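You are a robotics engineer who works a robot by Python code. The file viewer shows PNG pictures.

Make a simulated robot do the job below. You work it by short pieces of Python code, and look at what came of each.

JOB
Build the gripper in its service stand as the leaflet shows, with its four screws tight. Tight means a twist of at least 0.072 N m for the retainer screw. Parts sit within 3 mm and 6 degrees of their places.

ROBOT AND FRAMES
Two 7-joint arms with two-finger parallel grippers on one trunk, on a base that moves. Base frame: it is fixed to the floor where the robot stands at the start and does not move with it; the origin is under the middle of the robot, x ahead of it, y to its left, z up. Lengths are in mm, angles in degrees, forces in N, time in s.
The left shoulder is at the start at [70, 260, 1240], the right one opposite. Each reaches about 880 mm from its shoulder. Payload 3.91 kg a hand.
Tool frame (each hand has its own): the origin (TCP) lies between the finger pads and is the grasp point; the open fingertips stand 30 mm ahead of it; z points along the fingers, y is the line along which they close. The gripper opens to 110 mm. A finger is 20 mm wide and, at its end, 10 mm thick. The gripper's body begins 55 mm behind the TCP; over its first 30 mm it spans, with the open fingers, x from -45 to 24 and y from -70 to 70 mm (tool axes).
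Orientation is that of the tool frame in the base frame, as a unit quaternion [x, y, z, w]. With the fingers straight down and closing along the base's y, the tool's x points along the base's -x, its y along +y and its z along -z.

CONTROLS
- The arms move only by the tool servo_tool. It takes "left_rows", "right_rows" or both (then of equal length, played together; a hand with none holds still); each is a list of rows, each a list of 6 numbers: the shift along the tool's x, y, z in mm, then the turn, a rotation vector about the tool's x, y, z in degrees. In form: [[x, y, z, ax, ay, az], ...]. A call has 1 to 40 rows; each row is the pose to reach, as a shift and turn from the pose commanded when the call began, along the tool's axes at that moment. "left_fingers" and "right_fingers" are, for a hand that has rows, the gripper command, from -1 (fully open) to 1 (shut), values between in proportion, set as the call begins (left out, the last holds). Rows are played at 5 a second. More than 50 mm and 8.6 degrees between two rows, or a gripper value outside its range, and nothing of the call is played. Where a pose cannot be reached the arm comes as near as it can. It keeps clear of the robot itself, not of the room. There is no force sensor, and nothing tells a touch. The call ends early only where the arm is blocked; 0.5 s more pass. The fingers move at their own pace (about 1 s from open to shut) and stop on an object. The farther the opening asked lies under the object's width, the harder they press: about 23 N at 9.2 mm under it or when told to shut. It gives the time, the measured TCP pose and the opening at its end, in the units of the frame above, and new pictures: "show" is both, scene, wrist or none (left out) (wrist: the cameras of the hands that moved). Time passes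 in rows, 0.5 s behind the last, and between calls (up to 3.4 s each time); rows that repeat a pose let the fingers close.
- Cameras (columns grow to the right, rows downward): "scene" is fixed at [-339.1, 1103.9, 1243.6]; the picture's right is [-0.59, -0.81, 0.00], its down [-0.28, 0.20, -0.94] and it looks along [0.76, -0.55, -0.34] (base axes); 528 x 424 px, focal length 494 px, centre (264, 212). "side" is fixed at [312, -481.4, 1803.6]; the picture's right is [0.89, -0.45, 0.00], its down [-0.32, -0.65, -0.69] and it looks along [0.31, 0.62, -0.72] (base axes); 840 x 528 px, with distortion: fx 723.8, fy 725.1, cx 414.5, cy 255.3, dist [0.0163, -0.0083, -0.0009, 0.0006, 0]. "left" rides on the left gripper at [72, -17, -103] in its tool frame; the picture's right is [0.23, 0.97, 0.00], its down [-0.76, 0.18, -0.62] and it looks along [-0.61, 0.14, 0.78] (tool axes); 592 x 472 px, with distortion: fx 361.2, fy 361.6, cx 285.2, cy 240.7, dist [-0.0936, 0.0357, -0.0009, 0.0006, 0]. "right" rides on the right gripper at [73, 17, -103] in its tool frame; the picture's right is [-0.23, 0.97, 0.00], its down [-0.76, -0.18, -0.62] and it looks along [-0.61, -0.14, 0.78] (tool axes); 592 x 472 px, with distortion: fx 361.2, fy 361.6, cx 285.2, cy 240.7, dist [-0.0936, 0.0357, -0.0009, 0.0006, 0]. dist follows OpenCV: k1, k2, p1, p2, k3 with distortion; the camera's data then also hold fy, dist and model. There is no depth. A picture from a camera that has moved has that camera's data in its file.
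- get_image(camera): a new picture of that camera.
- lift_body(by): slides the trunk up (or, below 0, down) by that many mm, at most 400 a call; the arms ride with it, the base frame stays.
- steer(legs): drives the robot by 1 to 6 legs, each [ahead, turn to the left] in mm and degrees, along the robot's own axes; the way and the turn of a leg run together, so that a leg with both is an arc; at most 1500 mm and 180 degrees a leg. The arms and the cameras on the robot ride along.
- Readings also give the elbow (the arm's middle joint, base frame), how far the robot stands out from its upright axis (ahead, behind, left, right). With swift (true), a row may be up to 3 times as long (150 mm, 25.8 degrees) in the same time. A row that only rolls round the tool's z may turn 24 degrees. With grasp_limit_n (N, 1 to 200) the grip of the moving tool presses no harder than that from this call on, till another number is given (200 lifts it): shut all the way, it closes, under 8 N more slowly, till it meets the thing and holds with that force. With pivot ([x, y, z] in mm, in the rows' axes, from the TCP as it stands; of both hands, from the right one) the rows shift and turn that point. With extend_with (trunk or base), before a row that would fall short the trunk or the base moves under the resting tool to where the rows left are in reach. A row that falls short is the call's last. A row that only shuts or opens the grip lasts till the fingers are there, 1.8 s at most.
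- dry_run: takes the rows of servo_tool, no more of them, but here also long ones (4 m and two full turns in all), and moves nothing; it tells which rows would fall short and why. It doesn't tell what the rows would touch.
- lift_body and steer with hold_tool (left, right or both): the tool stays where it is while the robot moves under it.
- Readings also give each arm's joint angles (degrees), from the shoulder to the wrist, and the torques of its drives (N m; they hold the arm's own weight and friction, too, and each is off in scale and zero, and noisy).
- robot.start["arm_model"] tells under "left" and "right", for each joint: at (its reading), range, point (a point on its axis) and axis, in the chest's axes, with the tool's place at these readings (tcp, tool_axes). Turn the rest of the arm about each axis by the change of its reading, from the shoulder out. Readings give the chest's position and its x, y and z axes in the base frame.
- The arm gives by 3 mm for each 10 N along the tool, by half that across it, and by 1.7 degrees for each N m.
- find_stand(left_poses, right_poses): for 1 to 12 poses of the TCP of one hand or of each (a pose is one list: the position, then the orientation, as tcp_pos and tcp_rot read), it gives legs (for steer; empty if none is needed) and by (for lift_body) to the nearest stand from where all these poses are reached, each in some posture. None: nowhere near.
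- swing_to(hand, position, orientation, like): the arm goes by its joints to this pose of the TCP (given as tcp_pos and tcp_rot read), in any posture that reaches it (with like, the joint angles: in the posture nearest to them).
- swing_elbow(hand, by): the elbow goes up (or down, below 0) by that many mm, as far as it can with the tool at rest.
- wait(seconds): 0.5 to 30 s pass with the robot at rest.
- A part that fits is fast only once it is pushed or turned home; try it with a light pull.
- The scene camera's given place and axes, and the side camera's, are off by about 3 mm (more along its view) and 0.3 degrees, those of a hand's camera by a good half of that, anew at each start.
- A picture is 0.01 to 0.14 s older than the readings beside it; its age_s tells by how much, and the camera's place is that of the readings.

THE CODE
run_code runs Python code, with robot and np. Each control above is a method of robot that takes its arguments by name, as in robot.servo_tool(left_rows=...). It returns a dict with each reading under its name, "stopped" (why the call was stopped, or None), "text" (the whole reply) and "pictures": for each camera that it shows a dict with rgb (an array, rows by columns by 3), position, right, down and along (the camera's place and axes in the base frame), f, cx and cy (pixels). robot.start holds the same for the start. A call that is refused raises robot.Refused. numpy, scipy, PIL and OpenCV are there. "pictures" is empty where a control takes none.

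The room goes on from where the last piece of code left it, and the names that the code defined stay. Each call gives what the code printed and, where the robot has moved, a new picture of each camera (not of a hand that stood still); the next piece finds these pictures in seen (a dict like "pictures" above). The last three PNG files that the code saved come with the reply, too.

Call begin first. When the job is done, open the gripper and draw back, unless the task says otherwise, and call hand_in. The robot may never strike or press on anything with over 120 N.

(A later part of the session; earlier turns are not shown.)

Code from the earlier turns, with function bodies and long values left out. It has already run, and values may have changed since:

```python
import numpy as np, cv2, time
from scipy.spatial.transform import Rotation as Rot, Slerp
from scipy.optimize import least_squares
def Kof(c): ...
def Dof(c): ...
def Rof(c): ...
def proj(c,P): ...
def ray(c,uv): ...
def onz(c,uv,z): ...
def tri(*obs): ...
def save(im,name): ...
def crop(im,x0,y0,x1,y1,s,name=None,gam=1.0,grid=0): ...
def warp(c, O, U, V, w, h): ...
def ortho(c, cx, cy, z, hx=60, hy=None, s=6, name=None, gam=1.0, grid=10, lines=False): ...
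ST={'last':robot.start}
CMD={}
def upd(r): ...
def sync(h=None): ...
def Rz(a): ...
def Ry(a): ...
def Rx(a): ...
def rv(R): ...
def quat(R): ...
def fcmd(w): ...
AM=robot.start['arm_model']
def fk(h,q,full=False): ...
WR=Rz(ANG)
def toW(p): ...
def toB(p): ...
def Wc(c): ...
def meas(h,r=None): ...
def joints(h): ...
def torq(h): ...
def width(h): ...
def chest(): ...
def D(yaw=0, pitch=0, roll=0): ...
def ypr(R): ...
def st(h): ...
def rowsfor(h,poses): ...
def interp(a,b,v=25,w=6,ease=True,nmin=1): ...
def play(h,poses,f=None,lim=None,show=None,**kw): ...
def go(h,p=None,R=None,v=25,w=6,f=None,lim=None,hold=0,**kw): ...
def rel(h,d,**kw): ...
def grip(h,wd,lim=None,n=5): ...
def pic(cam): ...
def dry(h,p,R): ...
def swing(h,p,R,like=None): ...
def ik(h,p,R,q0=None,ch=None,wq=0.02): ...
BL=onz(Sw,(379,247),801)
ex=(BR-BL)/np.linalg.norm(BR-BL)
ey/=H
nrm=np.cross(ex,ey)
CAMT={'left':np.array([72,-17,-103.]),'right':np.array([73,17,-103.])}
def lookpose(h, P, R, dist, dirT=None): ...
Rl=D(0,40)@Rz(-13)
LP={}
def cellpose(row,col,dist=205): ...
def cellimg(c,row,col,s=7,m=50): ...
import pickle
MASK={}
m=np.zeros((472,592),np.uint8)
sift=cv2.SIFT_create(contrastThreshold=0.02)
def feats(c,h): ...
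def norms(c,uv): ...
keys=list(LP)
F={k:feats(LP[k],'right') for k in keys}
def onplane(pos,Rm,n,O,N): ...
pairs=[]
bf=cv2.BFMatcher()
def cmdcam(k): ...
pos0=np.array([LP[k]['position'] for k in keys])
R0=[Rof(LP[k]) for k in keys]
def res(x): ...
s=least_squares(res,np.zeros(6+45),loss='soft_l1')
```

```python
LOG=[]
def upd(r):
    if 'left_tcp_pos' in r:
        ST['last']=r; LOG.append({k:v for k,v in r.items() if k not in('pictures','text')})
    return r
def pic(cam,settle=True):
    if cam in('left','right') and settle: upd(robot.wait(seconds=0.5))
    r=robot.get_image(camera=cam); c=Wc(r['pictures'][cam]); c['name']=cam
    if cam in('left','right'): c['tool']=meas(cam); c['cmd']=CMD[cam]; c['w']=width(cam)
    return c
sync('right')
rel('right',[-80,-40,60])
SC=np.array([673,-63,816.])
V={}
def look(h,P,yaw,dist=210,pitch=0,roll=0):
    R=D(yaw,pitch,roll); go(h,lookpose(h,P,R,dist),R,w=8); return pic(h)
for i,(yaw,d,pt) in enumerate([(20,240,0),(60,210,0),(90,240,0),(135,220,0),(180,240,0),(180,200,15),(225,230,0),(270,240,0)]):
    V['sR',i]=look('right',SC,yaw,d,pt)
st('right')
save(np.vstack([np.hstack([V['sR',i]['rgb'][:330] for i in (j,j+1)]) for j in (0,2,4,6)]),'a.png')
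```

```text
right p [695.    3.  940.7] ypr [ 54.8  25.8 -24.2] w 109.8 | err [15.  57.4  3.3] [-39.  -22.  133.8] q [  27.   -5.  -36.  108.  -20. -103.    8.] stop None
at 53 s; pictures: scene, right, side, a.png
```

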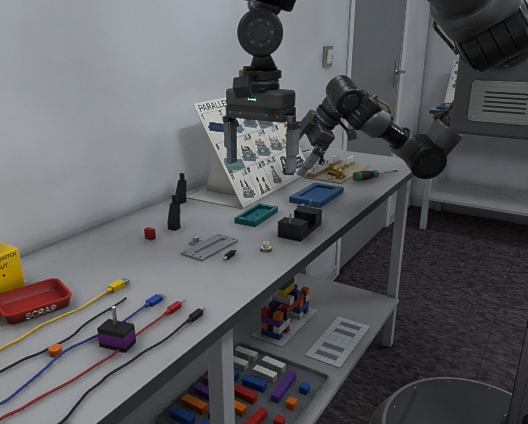

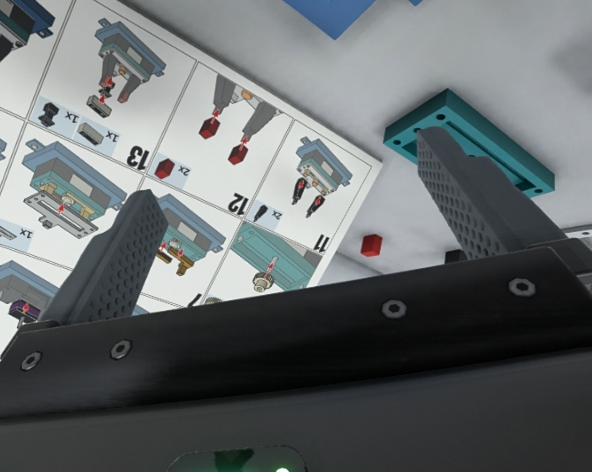

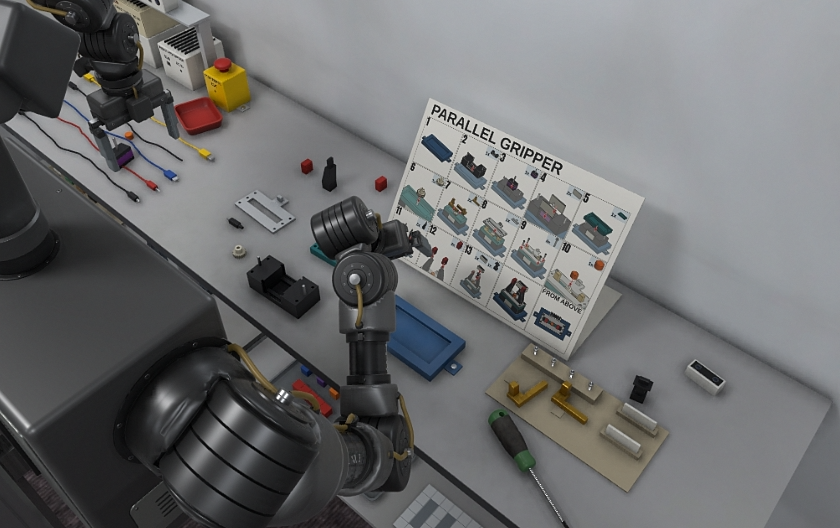

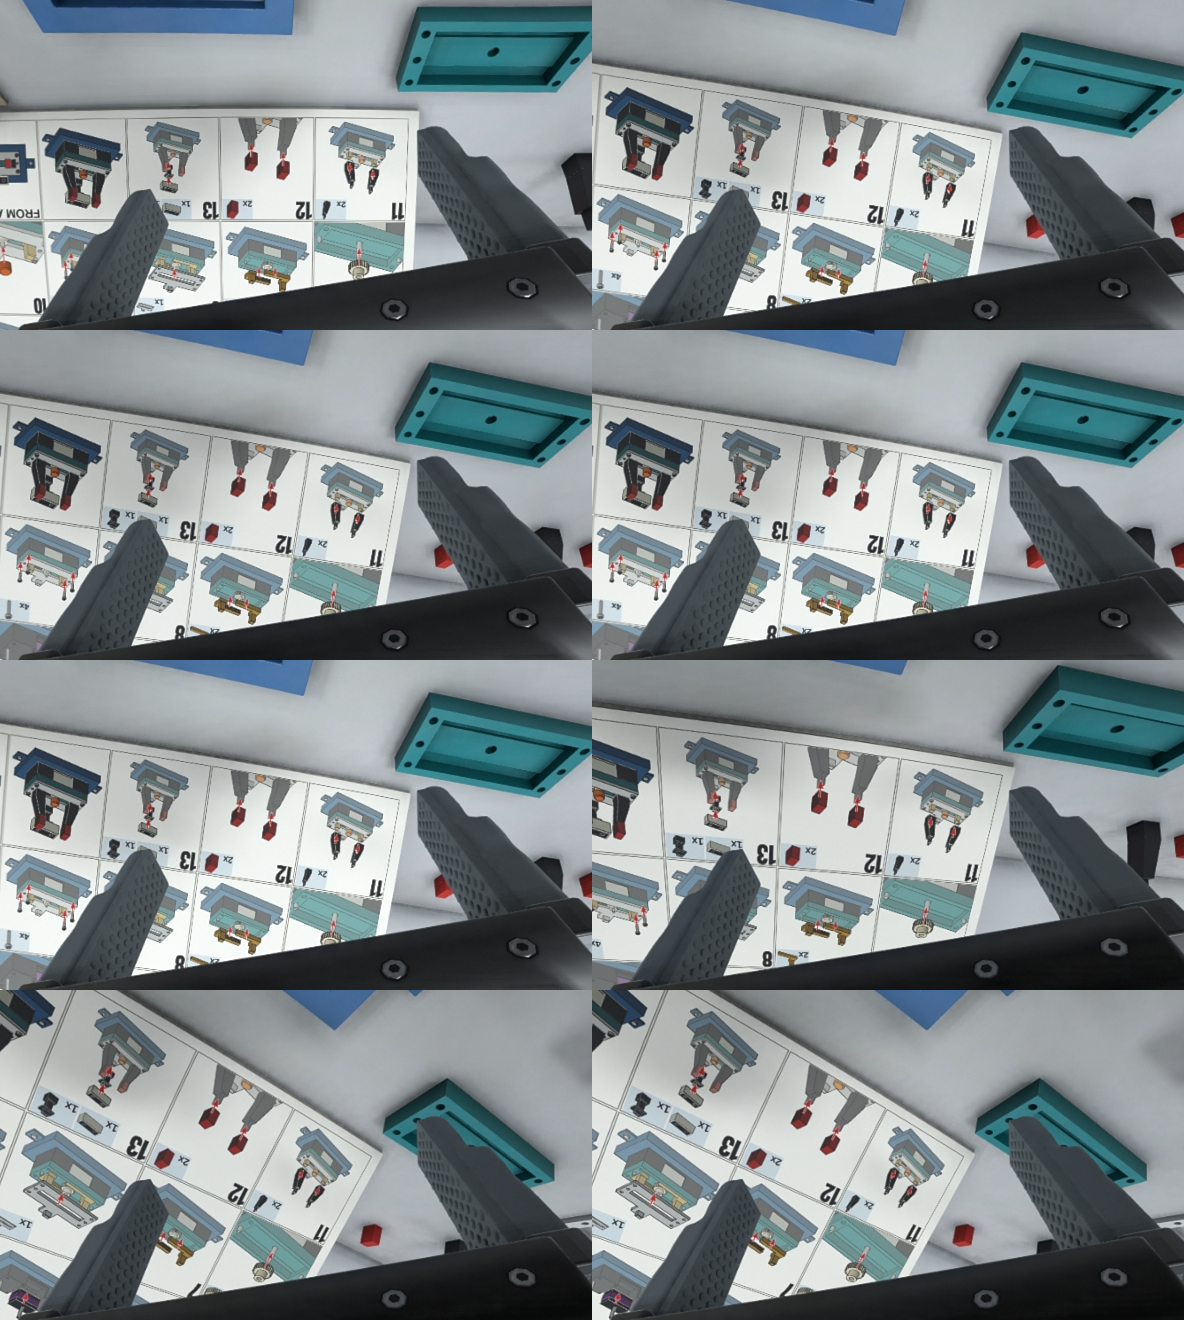

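```python
for l in LOG:
    if len(l)>19 or True:
        print(l['clock'],toW(l['right_tcp_pos']).round(0),ypr(WR.T@Rot.from_quat(l['right_tcp_rot']).as_matrix()).round(0),l['right_joint angles'],l['chest position'],{k:v for k,v in l.items() if k not in robot.start})
sync('right')
print(dry('right',[680,-60,940],D(90)))
print(dry('right',[680,-60,940],D(20)))
```

```text
42.8 [689.  38. 983.] [ 17.  39. -11.] [36.9, -4.5, -49.9, 107.3, -16.7, -109.4, 53.0] [149.8, 63.5, 1246.1] {"right joints allow a turn about the tool's z of": [140.0, -30.0]}
43.8 [680.   9. 969.] [17. 27. -7.] [31.4, -7.6, -40.1, 108.1, -8.2, -115.3, 33.1] [150.2, 63.0, 1245.7] {'right hand out of reach, approached as far as the arm can': 'row 3 (row 3: joint 6 at its end (1 is at the shoulder); short by 5.0 mm and 2.0 degrees)', "right joints allow a turn about the tool's z of": [150.0, 0.0]}
44.3 [681.   9. 968.] [17. 27. -7.] [31.4, -7.6, -40.0, 108.1, -8.2, -115.2, 33.2] [149.9, 63.3, 1245.7] {}
45.0 [687.   9. 963.] [ 28.  26. -12.] [30.8, -8.1, -38.4, 106.8, -10.8, -113.9, 24.0] [149.8, 63.6, 1245.7] {'right hand out of reach, approached as far as the arm can': "row 3 (row 3: the arm would meet the robot's body; short by 4.0 mm and 6.0 degrees)", "right joints allow a turn about the tool's z of": [160.0, 0.0]}
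45.5 [687.   8. 963.] [ 28.  26. -12.] [30.8, -8.0, -38.5, 106.9, -10.8, -113.8, 24.1] [149.7, 63.5, 1245.7] {}
46.0 [687.   8. 963.] [ 28.  26. -12.] [30.8, -8.0, -38.5, 106.9, -10.7, -113.8, 24.1] [149.7, 63.4, 1245.7] {'right hand out of reach, approached as far as the arm can': "row 2 (row 2: the arm would meet the robot's body; short by 8.0 mm and 8.0 degrees)", "right joints allow a turn about the tool's z of": [160.0, 0.0]}
46.5 [687.   8. 963.] [ 28.  26. -12.] [30.8, -8.0, -38.5, 106.9, -10.7, -113.8, 24.1] [149.7, 63.4, 1245.7] {}
47.0 [687.   8. 963.] [ 28.  26. -12.] [30.8, -8.0, -38.5, 106.9, -10.7, -113.8, 24.1] [149.7, 63.4, 1245.7] {'right hand out of reach, approached as far as the arm can': "row 2 (row 2: the arm would meet the robot's body; short by 3.0 mm and 8.0 degrees)", "right joints allow a turn about the tool's z of": [160.0, 0.0]}
47.5 [687.   8. 963.] [ 28.  26. -12.] [30.8, -8.0, -38.5, 106.9, -10.7, -113.8, 24.1] [149.7, 63.4, 1245.7] {}
48.0 [687.   8. 963.] [ 28.  26. -12.] [30.8, -8.0, -38.5, 106.9, -10.7, -113.8, 24.1] [149.7, 63.4, 1245.7] {'right hand out of reach, approached as far as the arm can': "row 2 (row 2: the arm would meet the robot's body; short by 3.0 mm and 8.0 degrees)", "right joints allow a turn about the tool's z of": [160.0, 0.0]}
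48.5 [687.   8. 963.] [ 28.  26. -12.] [30.8, -8.0, -38.5, 106.9, -10.7, -113.8, 24.1] [149.7, 63.4, 1245.7] {}
49.4 [699.   2. 924.] [ 33.  40. -15.] [31.2, 5.7, -50.6, 109.3, -12.8, -93.0, 39.0] [150.2, 63.1, 1245.7] {"right joints allow a turn about the tool's z of": [180.0, -250.0]}
49.9 [699.   2. 925.] [ 33.  40. -15.] [31.0, 5.6, -50.3, 109.3, -12.9, -92.9, 38.8] [150.0, 63.1, 1245.7] {}
51.0 [695.   3. 941.] [ 55.  26. -24.] [26.8, -4.9, -36.2, 108.2, -20.4, -102.8, 7.8] [149.4, 63.9, 1245.7] {'right hand out of reach, approached as far as the arm can': "row 5 (row 5: the arm would meet the robot's body; short by 6.0 mm and 8.0 degrees)", "right joints allow a turn about the tool's z of": [200.0, 0.0]}
51.5 [695.   3. 941.] [ 55.  26. -24.] [26.9, -4.8, -36.3, 108.1, -20.3, -102.8, 8.1] [149.6, 63.6, 1245.7] {}
52.0 [695.   3. 941.] [ 55.  26. -24.] [26.9, -4.8, -36.3, 108.2, -20.3, -102.8, 8.2] [149.7, 63.5, 1245.7] {'right hand out of reach, approached as far as the arm can': "row 2 (row 2: the arm would meet the robot's body; short by 3.0 mm and 8.0 degrees)", "right joints allow a turn about the tool's z of": [200.0, 0.0]}
52.5 [695.   3. 941.] [ 55.  26. -24.] [26.9, -4.8, -36.3, 108.2, -20.3, -102.8, 8.2] [149.7, 63.4, 1245.7] {}
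right hand would fall short: row 1 (row 1: the arm would meet the robot's body; short by 64.0 mm and 54.0 degrees; another posture of the arm reaches the last pose; with extend_with the robot looks for a place from which the rows are in reach)
right hand would fall short: row 1 (row 1: the arm would meet the robot's body; short by 64.0 mm and 46.0 degrees; another posture of the arm reaches the last pose; with extend_with the robot looks for a place from which the rows are in reach)
at 53 s; pictures: scene, side
```

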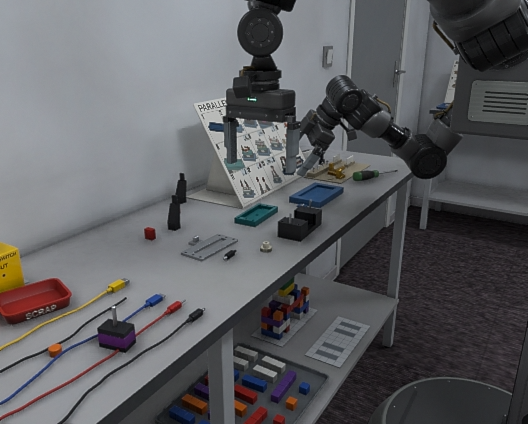

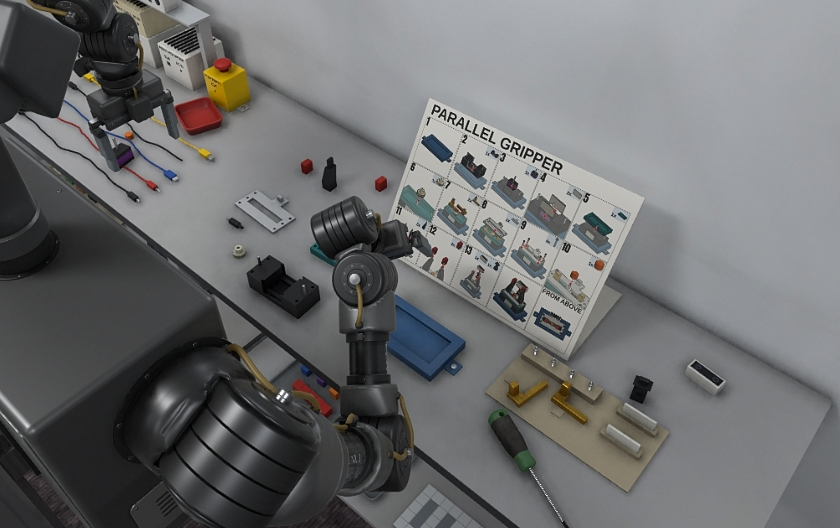

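```python
lib3=r'''
def play(h,poses,f=None,lim=None,show=None,check=True,**kw):
    r=None
    while poses:
        n=min(40,len(poses))
        acc=0;prev=CMD[h][1]
        for i in range(n):
            acc+=np.linalg.norm(rv(prev.T@poses[i][1]));prev=poses[i][1]
            if acc>170 and i>0: n=i;break
        ch,poses=poses[:n],poses[n:]
        a={h+'_rows':rowsfor(h,ch)}
        if check and np.abs(np.array(a[h+'_rows'])).max()>8:
            t=robot.dry_run(**a)['text']
            if 'every row is in reach' not in t: print('DRY',t); raise RuntimeError('dry')
        if f is not None: a[h+'_fingers']=f
        if lim is not None: a['grasp_limit_n']=lim
        if show: a['show']=show
        a.update(kw)
        r=upd(robot.servo_tool(**a)); CMD[h]=ch[-1]
        odd={k:v for k,v in r.items() if k not in robot.start and 'allow a turn' not in k}
        if odd: print('NOTE',odd)
        if r['stopped'] or any('out of reach' in k for k in odd):
            print('STOPPED',r['stopped']); sync(h); raise RuntimeError('stopped')
    return r
def best(h,p,R,ch=None,q0=None):
    cp,cR=ch or chest(); pl=cR.T@(np.array(p,float)-cp); Rl=cR.T@R
    rg=np.array(AM[h]['range']); mid=rg.mean(1); half=(rg[:,1]-rg[:,0])/2
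    if q0 is None: q0=[70,40,-80,90,-50,0,0] if h=='right' else [70,40,80,90,-50,0,0]
    def res(q):
        a,B=fk(h,q); return np.r_[a-pl,3*rv(B@Rl.T),0.5*((q-mid)/half)**3*np.array([1,1,1,1,1,1,.2])]
    s=least_squares(res,q0,bounds=(rg[:,0],rg[:,1]))
    el=cp+cR@fk(h,s.x,True)[2][3]
    return s.x,np.linalg.norm(s.fun[:6]),el
'''
open('lib3.py','w').write(lib3); exec(lib3)
np.set_printoptions(suppress=True,linewidth=160)
cp,cR=chest(); print(cp)
for hz in [1150,1245,1330]:
    print('chest z',hz)
    for h,p,y in [('right',[673,-63,840],180),('right',[673,-63,1040],180),('right',[910,-480,830],180),('right',[611,186,840],180),('left',[673,-63,840],180),('left',[975,150,860],180),('left',[694,780,830],180)]:
        q,e,el=best(h,p,D(y),(np.r_[cp[:2],hz],cR)); print(h,p,q.round(0),round(e,1),el.round(0))
```

```text
[ 162.56440309    1.56998319 1245.7       ]
chest z 1150
right [673, -63, 840] [ 101.    6. -118.   95.  -62.    9.   -1.] 0.0 [ 609. -267. 1209.]
right [673, -63, 1040] [ 127.    6. -118.   97.  -62.   34.    1.] 0.0 [ 545. -269. 1368.]
right [910, -480, 830] [  87.   19. -147.   17.  -46.   48.  -64.] 38.6 [ 597. -363. 1107.]
right [611, 186, 840] [ 85. -23. -93.  63. -82.  -4.  -4.] 19.4 [ 568.  -79. 1119.]
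left [673, -63, 840] [  99.  -14. -116.   73.  -65.   16.   -1.] 0.0 [ 589.  145. 1191.]
left [975, 150, 860] [  77.   -9.   -2.   10.    0.  -76. -171.] 46.8 [ 602.  206. 1096.]
left [694, 780, 830] [ 91.  46. 147.  25.  46.  46.  -5.] 29.9 [ 482.  546. 1128.]
chest z 1245
right [673, -63, 840] [  87.    5. -117.   86.  -63.   -1.   -9.] 0.0 [ 613. -263. 1213.]
right [673, -63, 1040] [ 115.    6. -118.   99.  -62.   21.    2.] 0.0 [ 583. -270. 1394.]
right [910, -480, 830] [  77.   19. -147.   13.  -34.   45.  -56.] 48.3 [ 584. -360. 1139.]
right [611, 186, 840] [ 69. -23. -88.  53. -80. -22. -17.] 22.1 [ 547.  -80. 1126.]
left [673, -63, 840] [  84.  -15. -115.   62.  -67.    6.  -11.] 0.0 [ 586.  137. 1195.]
left [975, 150, 860] [ 80. -10. 147.  14.  33.  42.  47.] 70.3 [ 597.  216. 1156.]
left [694, 780, 830] [ 57.  43.  24.  10.   0. -71. 132.] 27.6 [ 471.  530. 1124.]
chest z 1330
right [673, -63, 840] [  74.    4. -112.   72.  -64.   -9.  -21.] 0.0 [ 596. -256. 1214.]
right [673, -63, 1040] [ 104.    6. -118.   96.  -62.   11.   -0.] 0.0 [ 606. -268. 1407.]
right [910, -480, 830] [  69.   18. -147.   11.  -23.   39.  -49.] 67.1 [ 565. -358. 1173.]
right [611, 186, 840] [ 45. -23. -56.  42. -67. -62. -57.] 24.8 [ 484.  -85. 1103.]
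left [673, -63, 840] [ 29. -23. -39.  57.  51. -93. 172.] 9.3 [ 420.   98. 1045.]
left [975, 150, 860] [ 72. -10. 147.  12.  25.  36.  43.] 87.5 [ 581.  217. 1192.]
left [694, 780, 830] [ 49.  40.  29.  10.   0. -59. 132.] 50.8 [ 459.  518. 1167.]
at 53 s; pictures: none, as the robot has not moved
```

```python
go('right',[690,-130,1000]); st('right')
q,e,el=best('right',[640,-200,1030],D(90)); print(q.round(0),e,el)
swing('right',[640,-200,1030],D(90),like=q); st('right')
```

```text
DRY right hand would fall short: row 1, 2, 3, 4, 5, 6, 7, 8 (row 1: the arm would meet the robot's body; short by 8.0 mm and 0.0 degrees; another posture of the arm reaches the last pose; with extend_with the robot looks for a place from which the rows are in reach)
Traceback (most recent call last):
  File "code16", line 2, in <module>
    go('right',[690,-130,1000]); st('right')
    ~~^^^^^^^^^^^^^^^^^^^^^^^^^
RuntimeError: dry
at 53 s; pictures: scene, side
```

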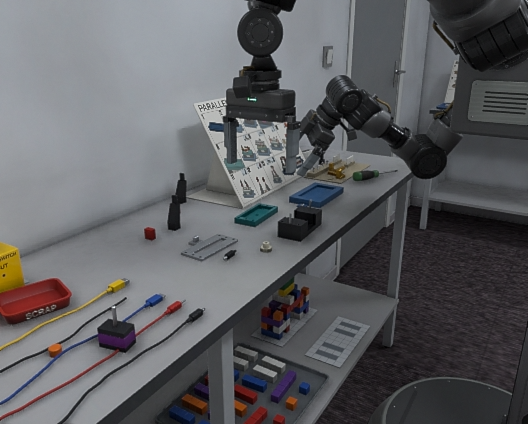

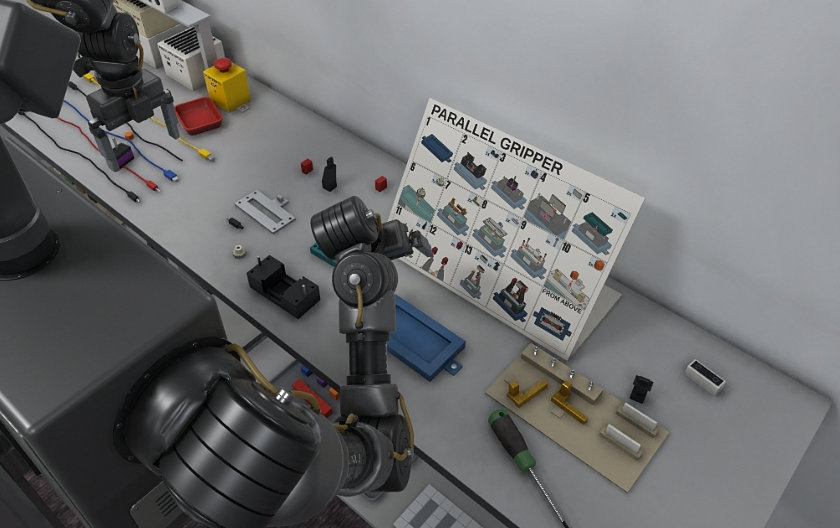

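```python
r=upd(robot.swing_elbow(hand='right',by=250)); print(r['text']); st('right')
```

```text
clock: 53.0
left_tcp_pos: [339.7, 613.7, 1049.5]
left_tcp_rot: [0.558, 0.83, -0.001, -0.001]
left_width: 109.8
left_joint angles: [-31.3, 128.0, 17.6, 127.3, -55.6, 14.0, 57.3]
left_joint torques: [10.81, 14.45, 5.16, -1.44, -0.41, -0.05, 0.14]
left_elbow: [138.0, 657.0, 1435.4]
right_tcp_pos: [641.3, 267.6, 940.7]
right_tcp_rot: [-0.558, 0.774, -0.023, 0.298]
right_width: 109.8
right_joint angles: [26.9, -4.8, -36.3, 108.2, -20.3, -102.8, 8.2]
right_joint torques: [14.4, -6.5, 1.19, 6.6, 0.52, 0.32, -0.14]
right_elbow: [472.9, -31.7, 924.9]
right hand out of reach, approached as far as the arm can: row 1
trunk travel left (down, up): [-756.0, 184.0]
robot x, y, heading: [149.9, 65.5, 22.9]
stands out: [596.0, 284.0, 637.0, 323.0]
chest position: [149.7, 63.4, 1245.7]
chest axes: [[0.9218, 0.3878, -0.0001], [-0.3878, 0.9218, -0.0002], [0.0, 0.0002, 1.0]]
right p [694.9   3.  940.7] ypr [ 54.8  25.8 -24.2] w 109.8 | err [-0.1  0.   0. ] [0. 0. 0.] q [  27.   -5.  -36.  108.  -20. -103.    8.] stop None
at 53 s; pictures: scene, side
```

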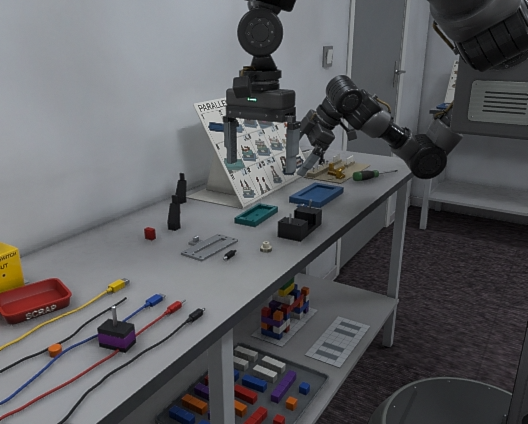

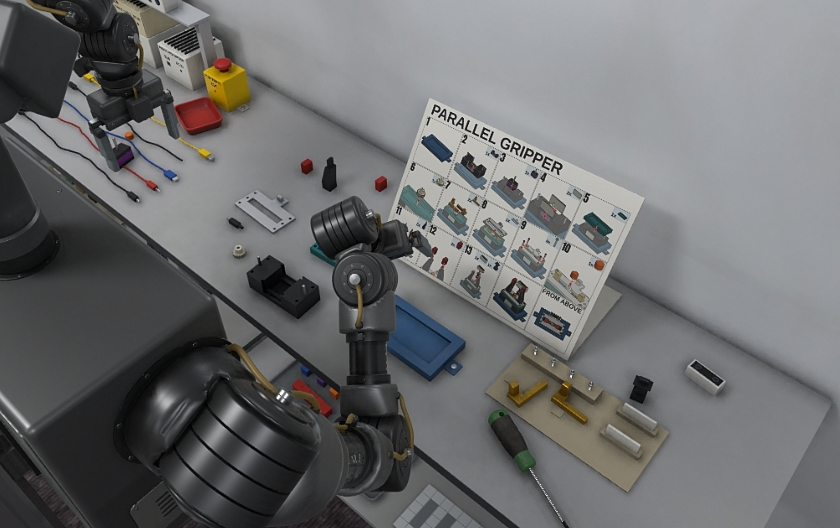

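```python
go('right',R=CMD['right'][1]@Rz(70)); st('right')
r=upd(robot.swing_elbow(hand='right',by=300)); print({k:v for k,v in r.items() if k not in robot.start}, toW(r['right_elbow'])); st('right')
```

```text
right p [696.    4.9 940.3] ypr [-26.   29.6  19.1] w 109.8 | err [ 1.   1.9 -0.4] [ 0.   0.  -0.1] q [  31.   -0.  -47.  108.    2. -102.   67.] stop None
{'right hand out of reach, approached as far as the arm can': 'row 1'} [ 538.72150029 -255.14230367 1023.9       ]
right p [695.9   5.1 940.6] ypr [-25.7  29.8  19. ] w 109.8 | err [ 1.   2.1 -0.1] [-0.1 -0.1  0.2] q [  54.    5.  -88.  102.   81. -110.   32.] stop None
at 58 s; pictures: scene, right, side
```

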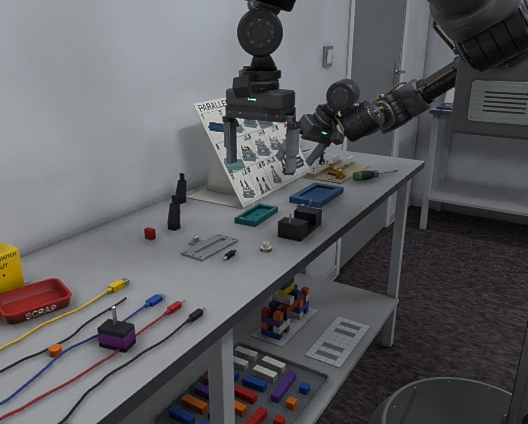

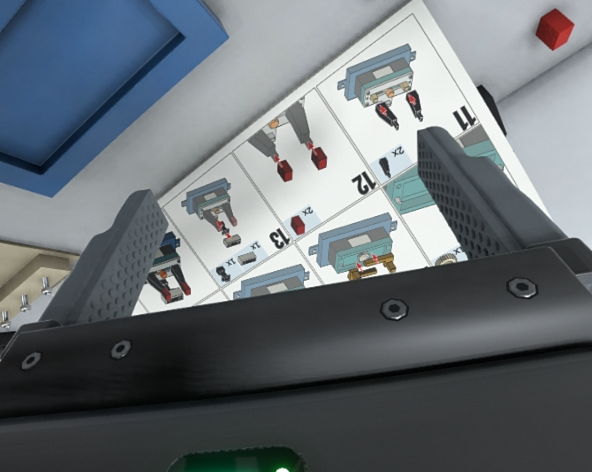

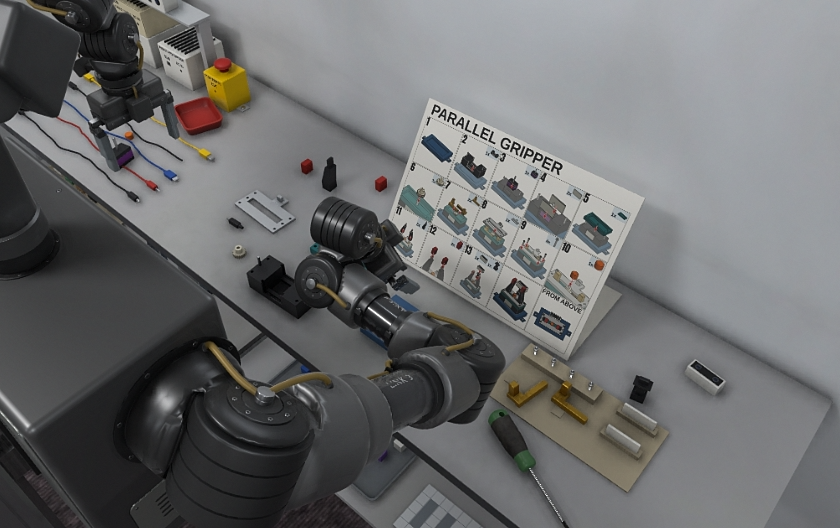

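```python
r=upd(robot.lift_body(by=170)); sync(); st('right')
tp=[620,-230,1180]
q,e,el=best('right',tp,D(60)); print(q.round(0),e,el)
q0=joints('right'); cp,cR=chest()
for s in np.linspace(0,1,7):
    a,B=fk('right',q0+(q-q0)*s); print((cp+cR@a).round(0),ypr(cR@B).round(0))
```

```text
right p [ 696.3    6.  1109.2] ypr [-25.7  29.5  18.8] w 109.8 | err [0. 0. 0.] [0. 0. 0.] q [  54.    5.  -88.  102.   81. -110.   32.] stop None
[ 114.   32. -121.  121.  -65.    9.  116.] 0.0007290713966629043 [ 546.91390677 -434.87930988 1540.10209855]
[ 696.    5. 1111.] [-26.  30.  19.]
[ 763.   15. 1208.] [-18.  61.  22.]
[ 770.   59. 1273.] [27. 81. -4.]
[ 739.   85. 1269.] [ 92.  73. -48.]
[ 701.   44. 1216.] [ 89.  54. -27.]
[ 667.  -73. 1170.] [77. 29. -8.]
[ 620. -230. 1180.] [60.  0.  0.]
at 61 s; pictures: scene, right, left, side
```

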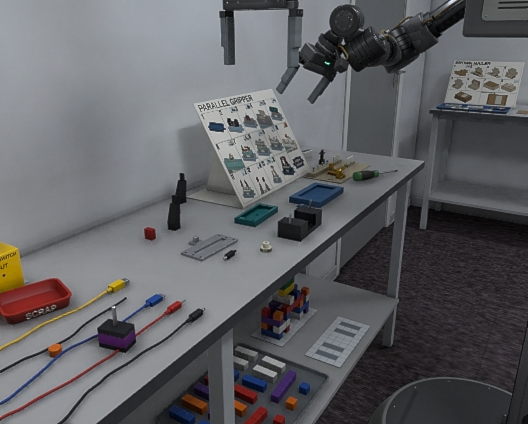

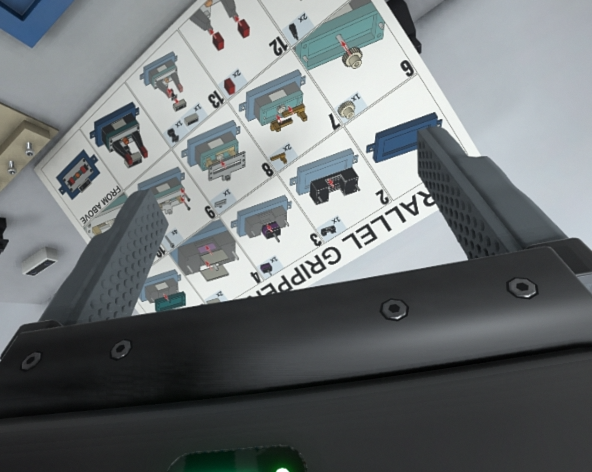

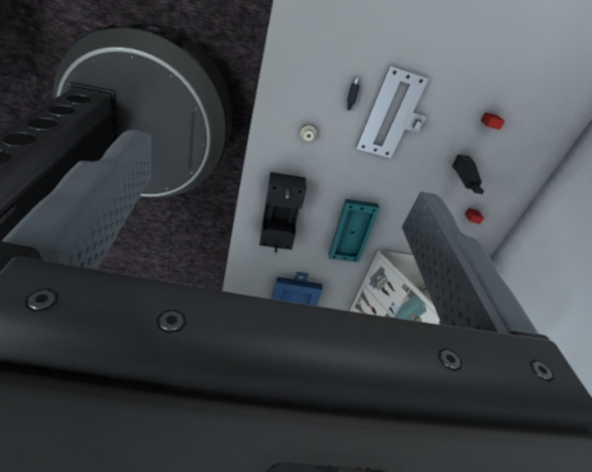

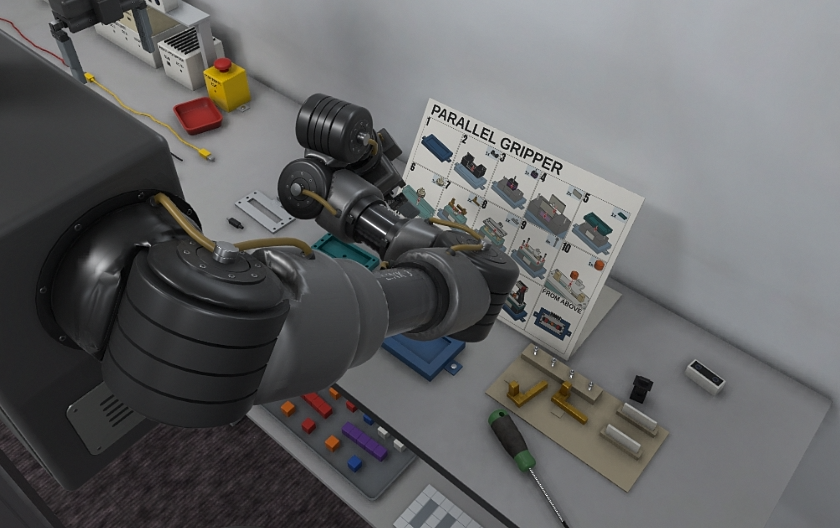

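```python
tp=[650,-100,1180]
q,e,el=best('right',tp,D(60)); print(q.round(0),e,el)
swing('right',tp,D(60),like=q); st('right')
r=upd(robot.lift_body(by=-165)); sync(); st('right'); print(chest()[0])
```

```text
[ 112.   12. -118.  107.  -62.   14.  124.] 0.0006402977143119489 [ 588.00252563 -308.69144619 1544.82468707]
right p [ 649.9  -99.7 1180. ] ypr [59.9 -0.3  0.1] w 109.8 | err [-0.1  0.3 -0. ] [-0.2  0.3 -0.1] q [ 113.   12. -118.  107.  -62.   15.  124.] stop None
right p [ 651.4 -100.2 1014.9] ypr [59.9 -0.2 -0. ] w 109.8 | err [0. 0. 0.] [0. 0. 0.] q [ 112.   12. -119.  107.  -61.   14.  124.] stop None
[ 162.1889587     1.18392425 1252.7       ]
at 67 s; pictures: scene, right, left, side
```

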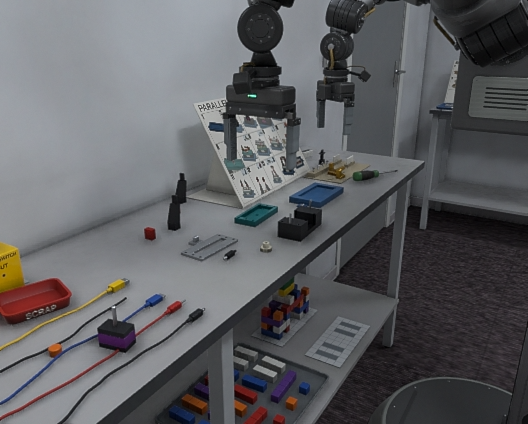

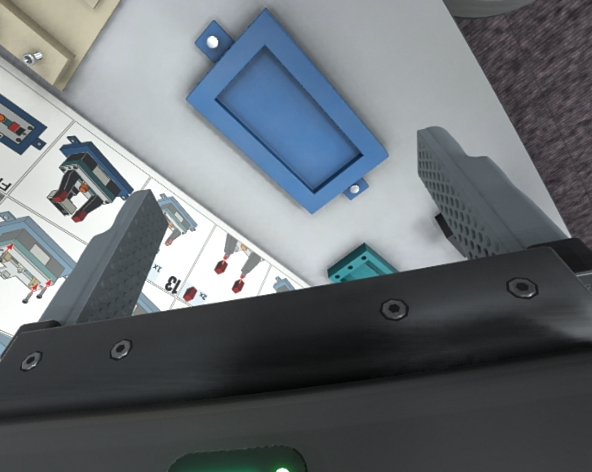

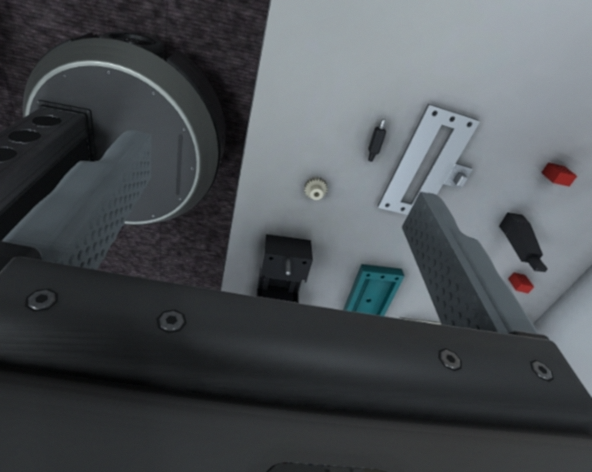

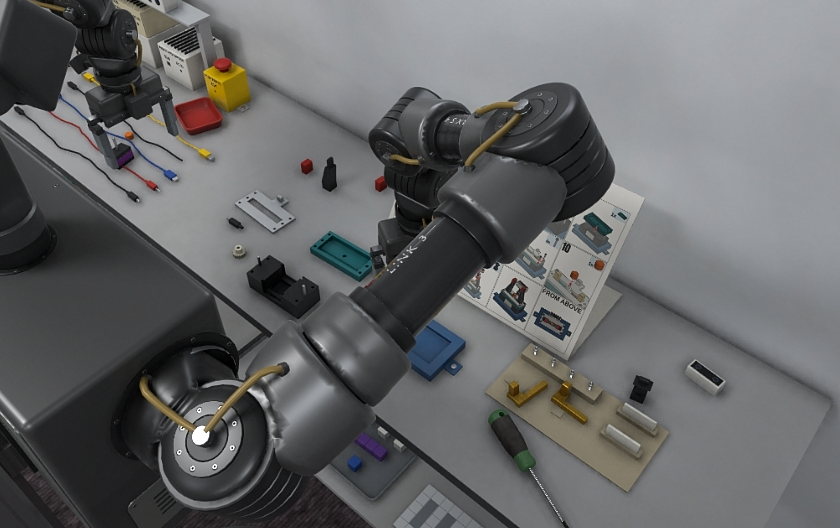

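```python
for i,(yaw,d,pt) in enumerate([(50,240,0),(90,240,0),(90,200,0),(135,220,0),(180,240,0),(180,200,10),(225,230,0),(270,240,0)]):
    V['sR',i]=look('right',SC,yaw,d,pt); st('right')
save(np.vstack([np.hstack([V['sR',i]['rgb'][:300] for i in (j,j+1)]) for j in (0,2,4,6)]),'a.png')
```

```text
right p [661.6 -66.2 936.7] ypr [50.2  0.3  0. ] w 109.8 | err [-0.5 -1.1 -0.7] [ 0.3 -0.2  0.2] q [ 103.    6. -121.   98.  -59.    8.  132.] stop None
right p [664.7 -71.9 936.7] ypr [89.9  0.2  0.1] w 109.8 | err [-1.3 -0.3 -0.7] [ 0.2  0.1 -0.1] q [ 105.    5. -126.   98.  -54.   10.   92.] stop None
right p [670.5 -57.2 899.3] ypr [89.9  0.2  0.1] w 109.8 | err [ 0.5  0.8 -0.7] [ 0.2  0.1 -0.1] q [ 101.    2. -128.   93.  -52.    9.   91.] stop None
right p [669.6 -67.3 918.9] ypr [135.2   0.   -0.1] w 109.8 | err [-1.2  0.5  0.2] [ 0.1 -0.1  0.2] q [ 104.    3. -128.   96.  -52.   10.   47.] stop None
right p [680.7 -69.4 937.2] ypr [179.9  -0.    0. ] w 109.8 | err [-0.9  0.6 -0.2] [ 0.   0.  -0.1] q [ 106.    4. -128.   95.  -52.   13.    1.] stop None
right p [682.9 -68.  901. ] ypr [-179.6   10.    -0.2] w 109.8 | err [ 0.3 -2.   1.4] [0.1 0.  0.4] q [  99.    2. -127.   82.  -56.   23.   -9.] stop None
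right p [679.7 -64.4 929.1] ypr [-135.1   -0.2   -0.3] w 109.8 | err [-1.3 -0.8  1. ] [ 0.3  0.1 -0.1] q [ 103.    4. -126.   94.  -54.   11.  -45.] stop None
right p [678.9 -54.1 937.8] ypr [-89.7  -0.1  -0.1] w 109.8 | err [-1.1  0.3  0.4] [0.1 0.1 0.3] q [ 106.    1. -128.   94.  -51.   14.  -88.] stop None
at 84 s; pictures: scene, right, side, a.png
```

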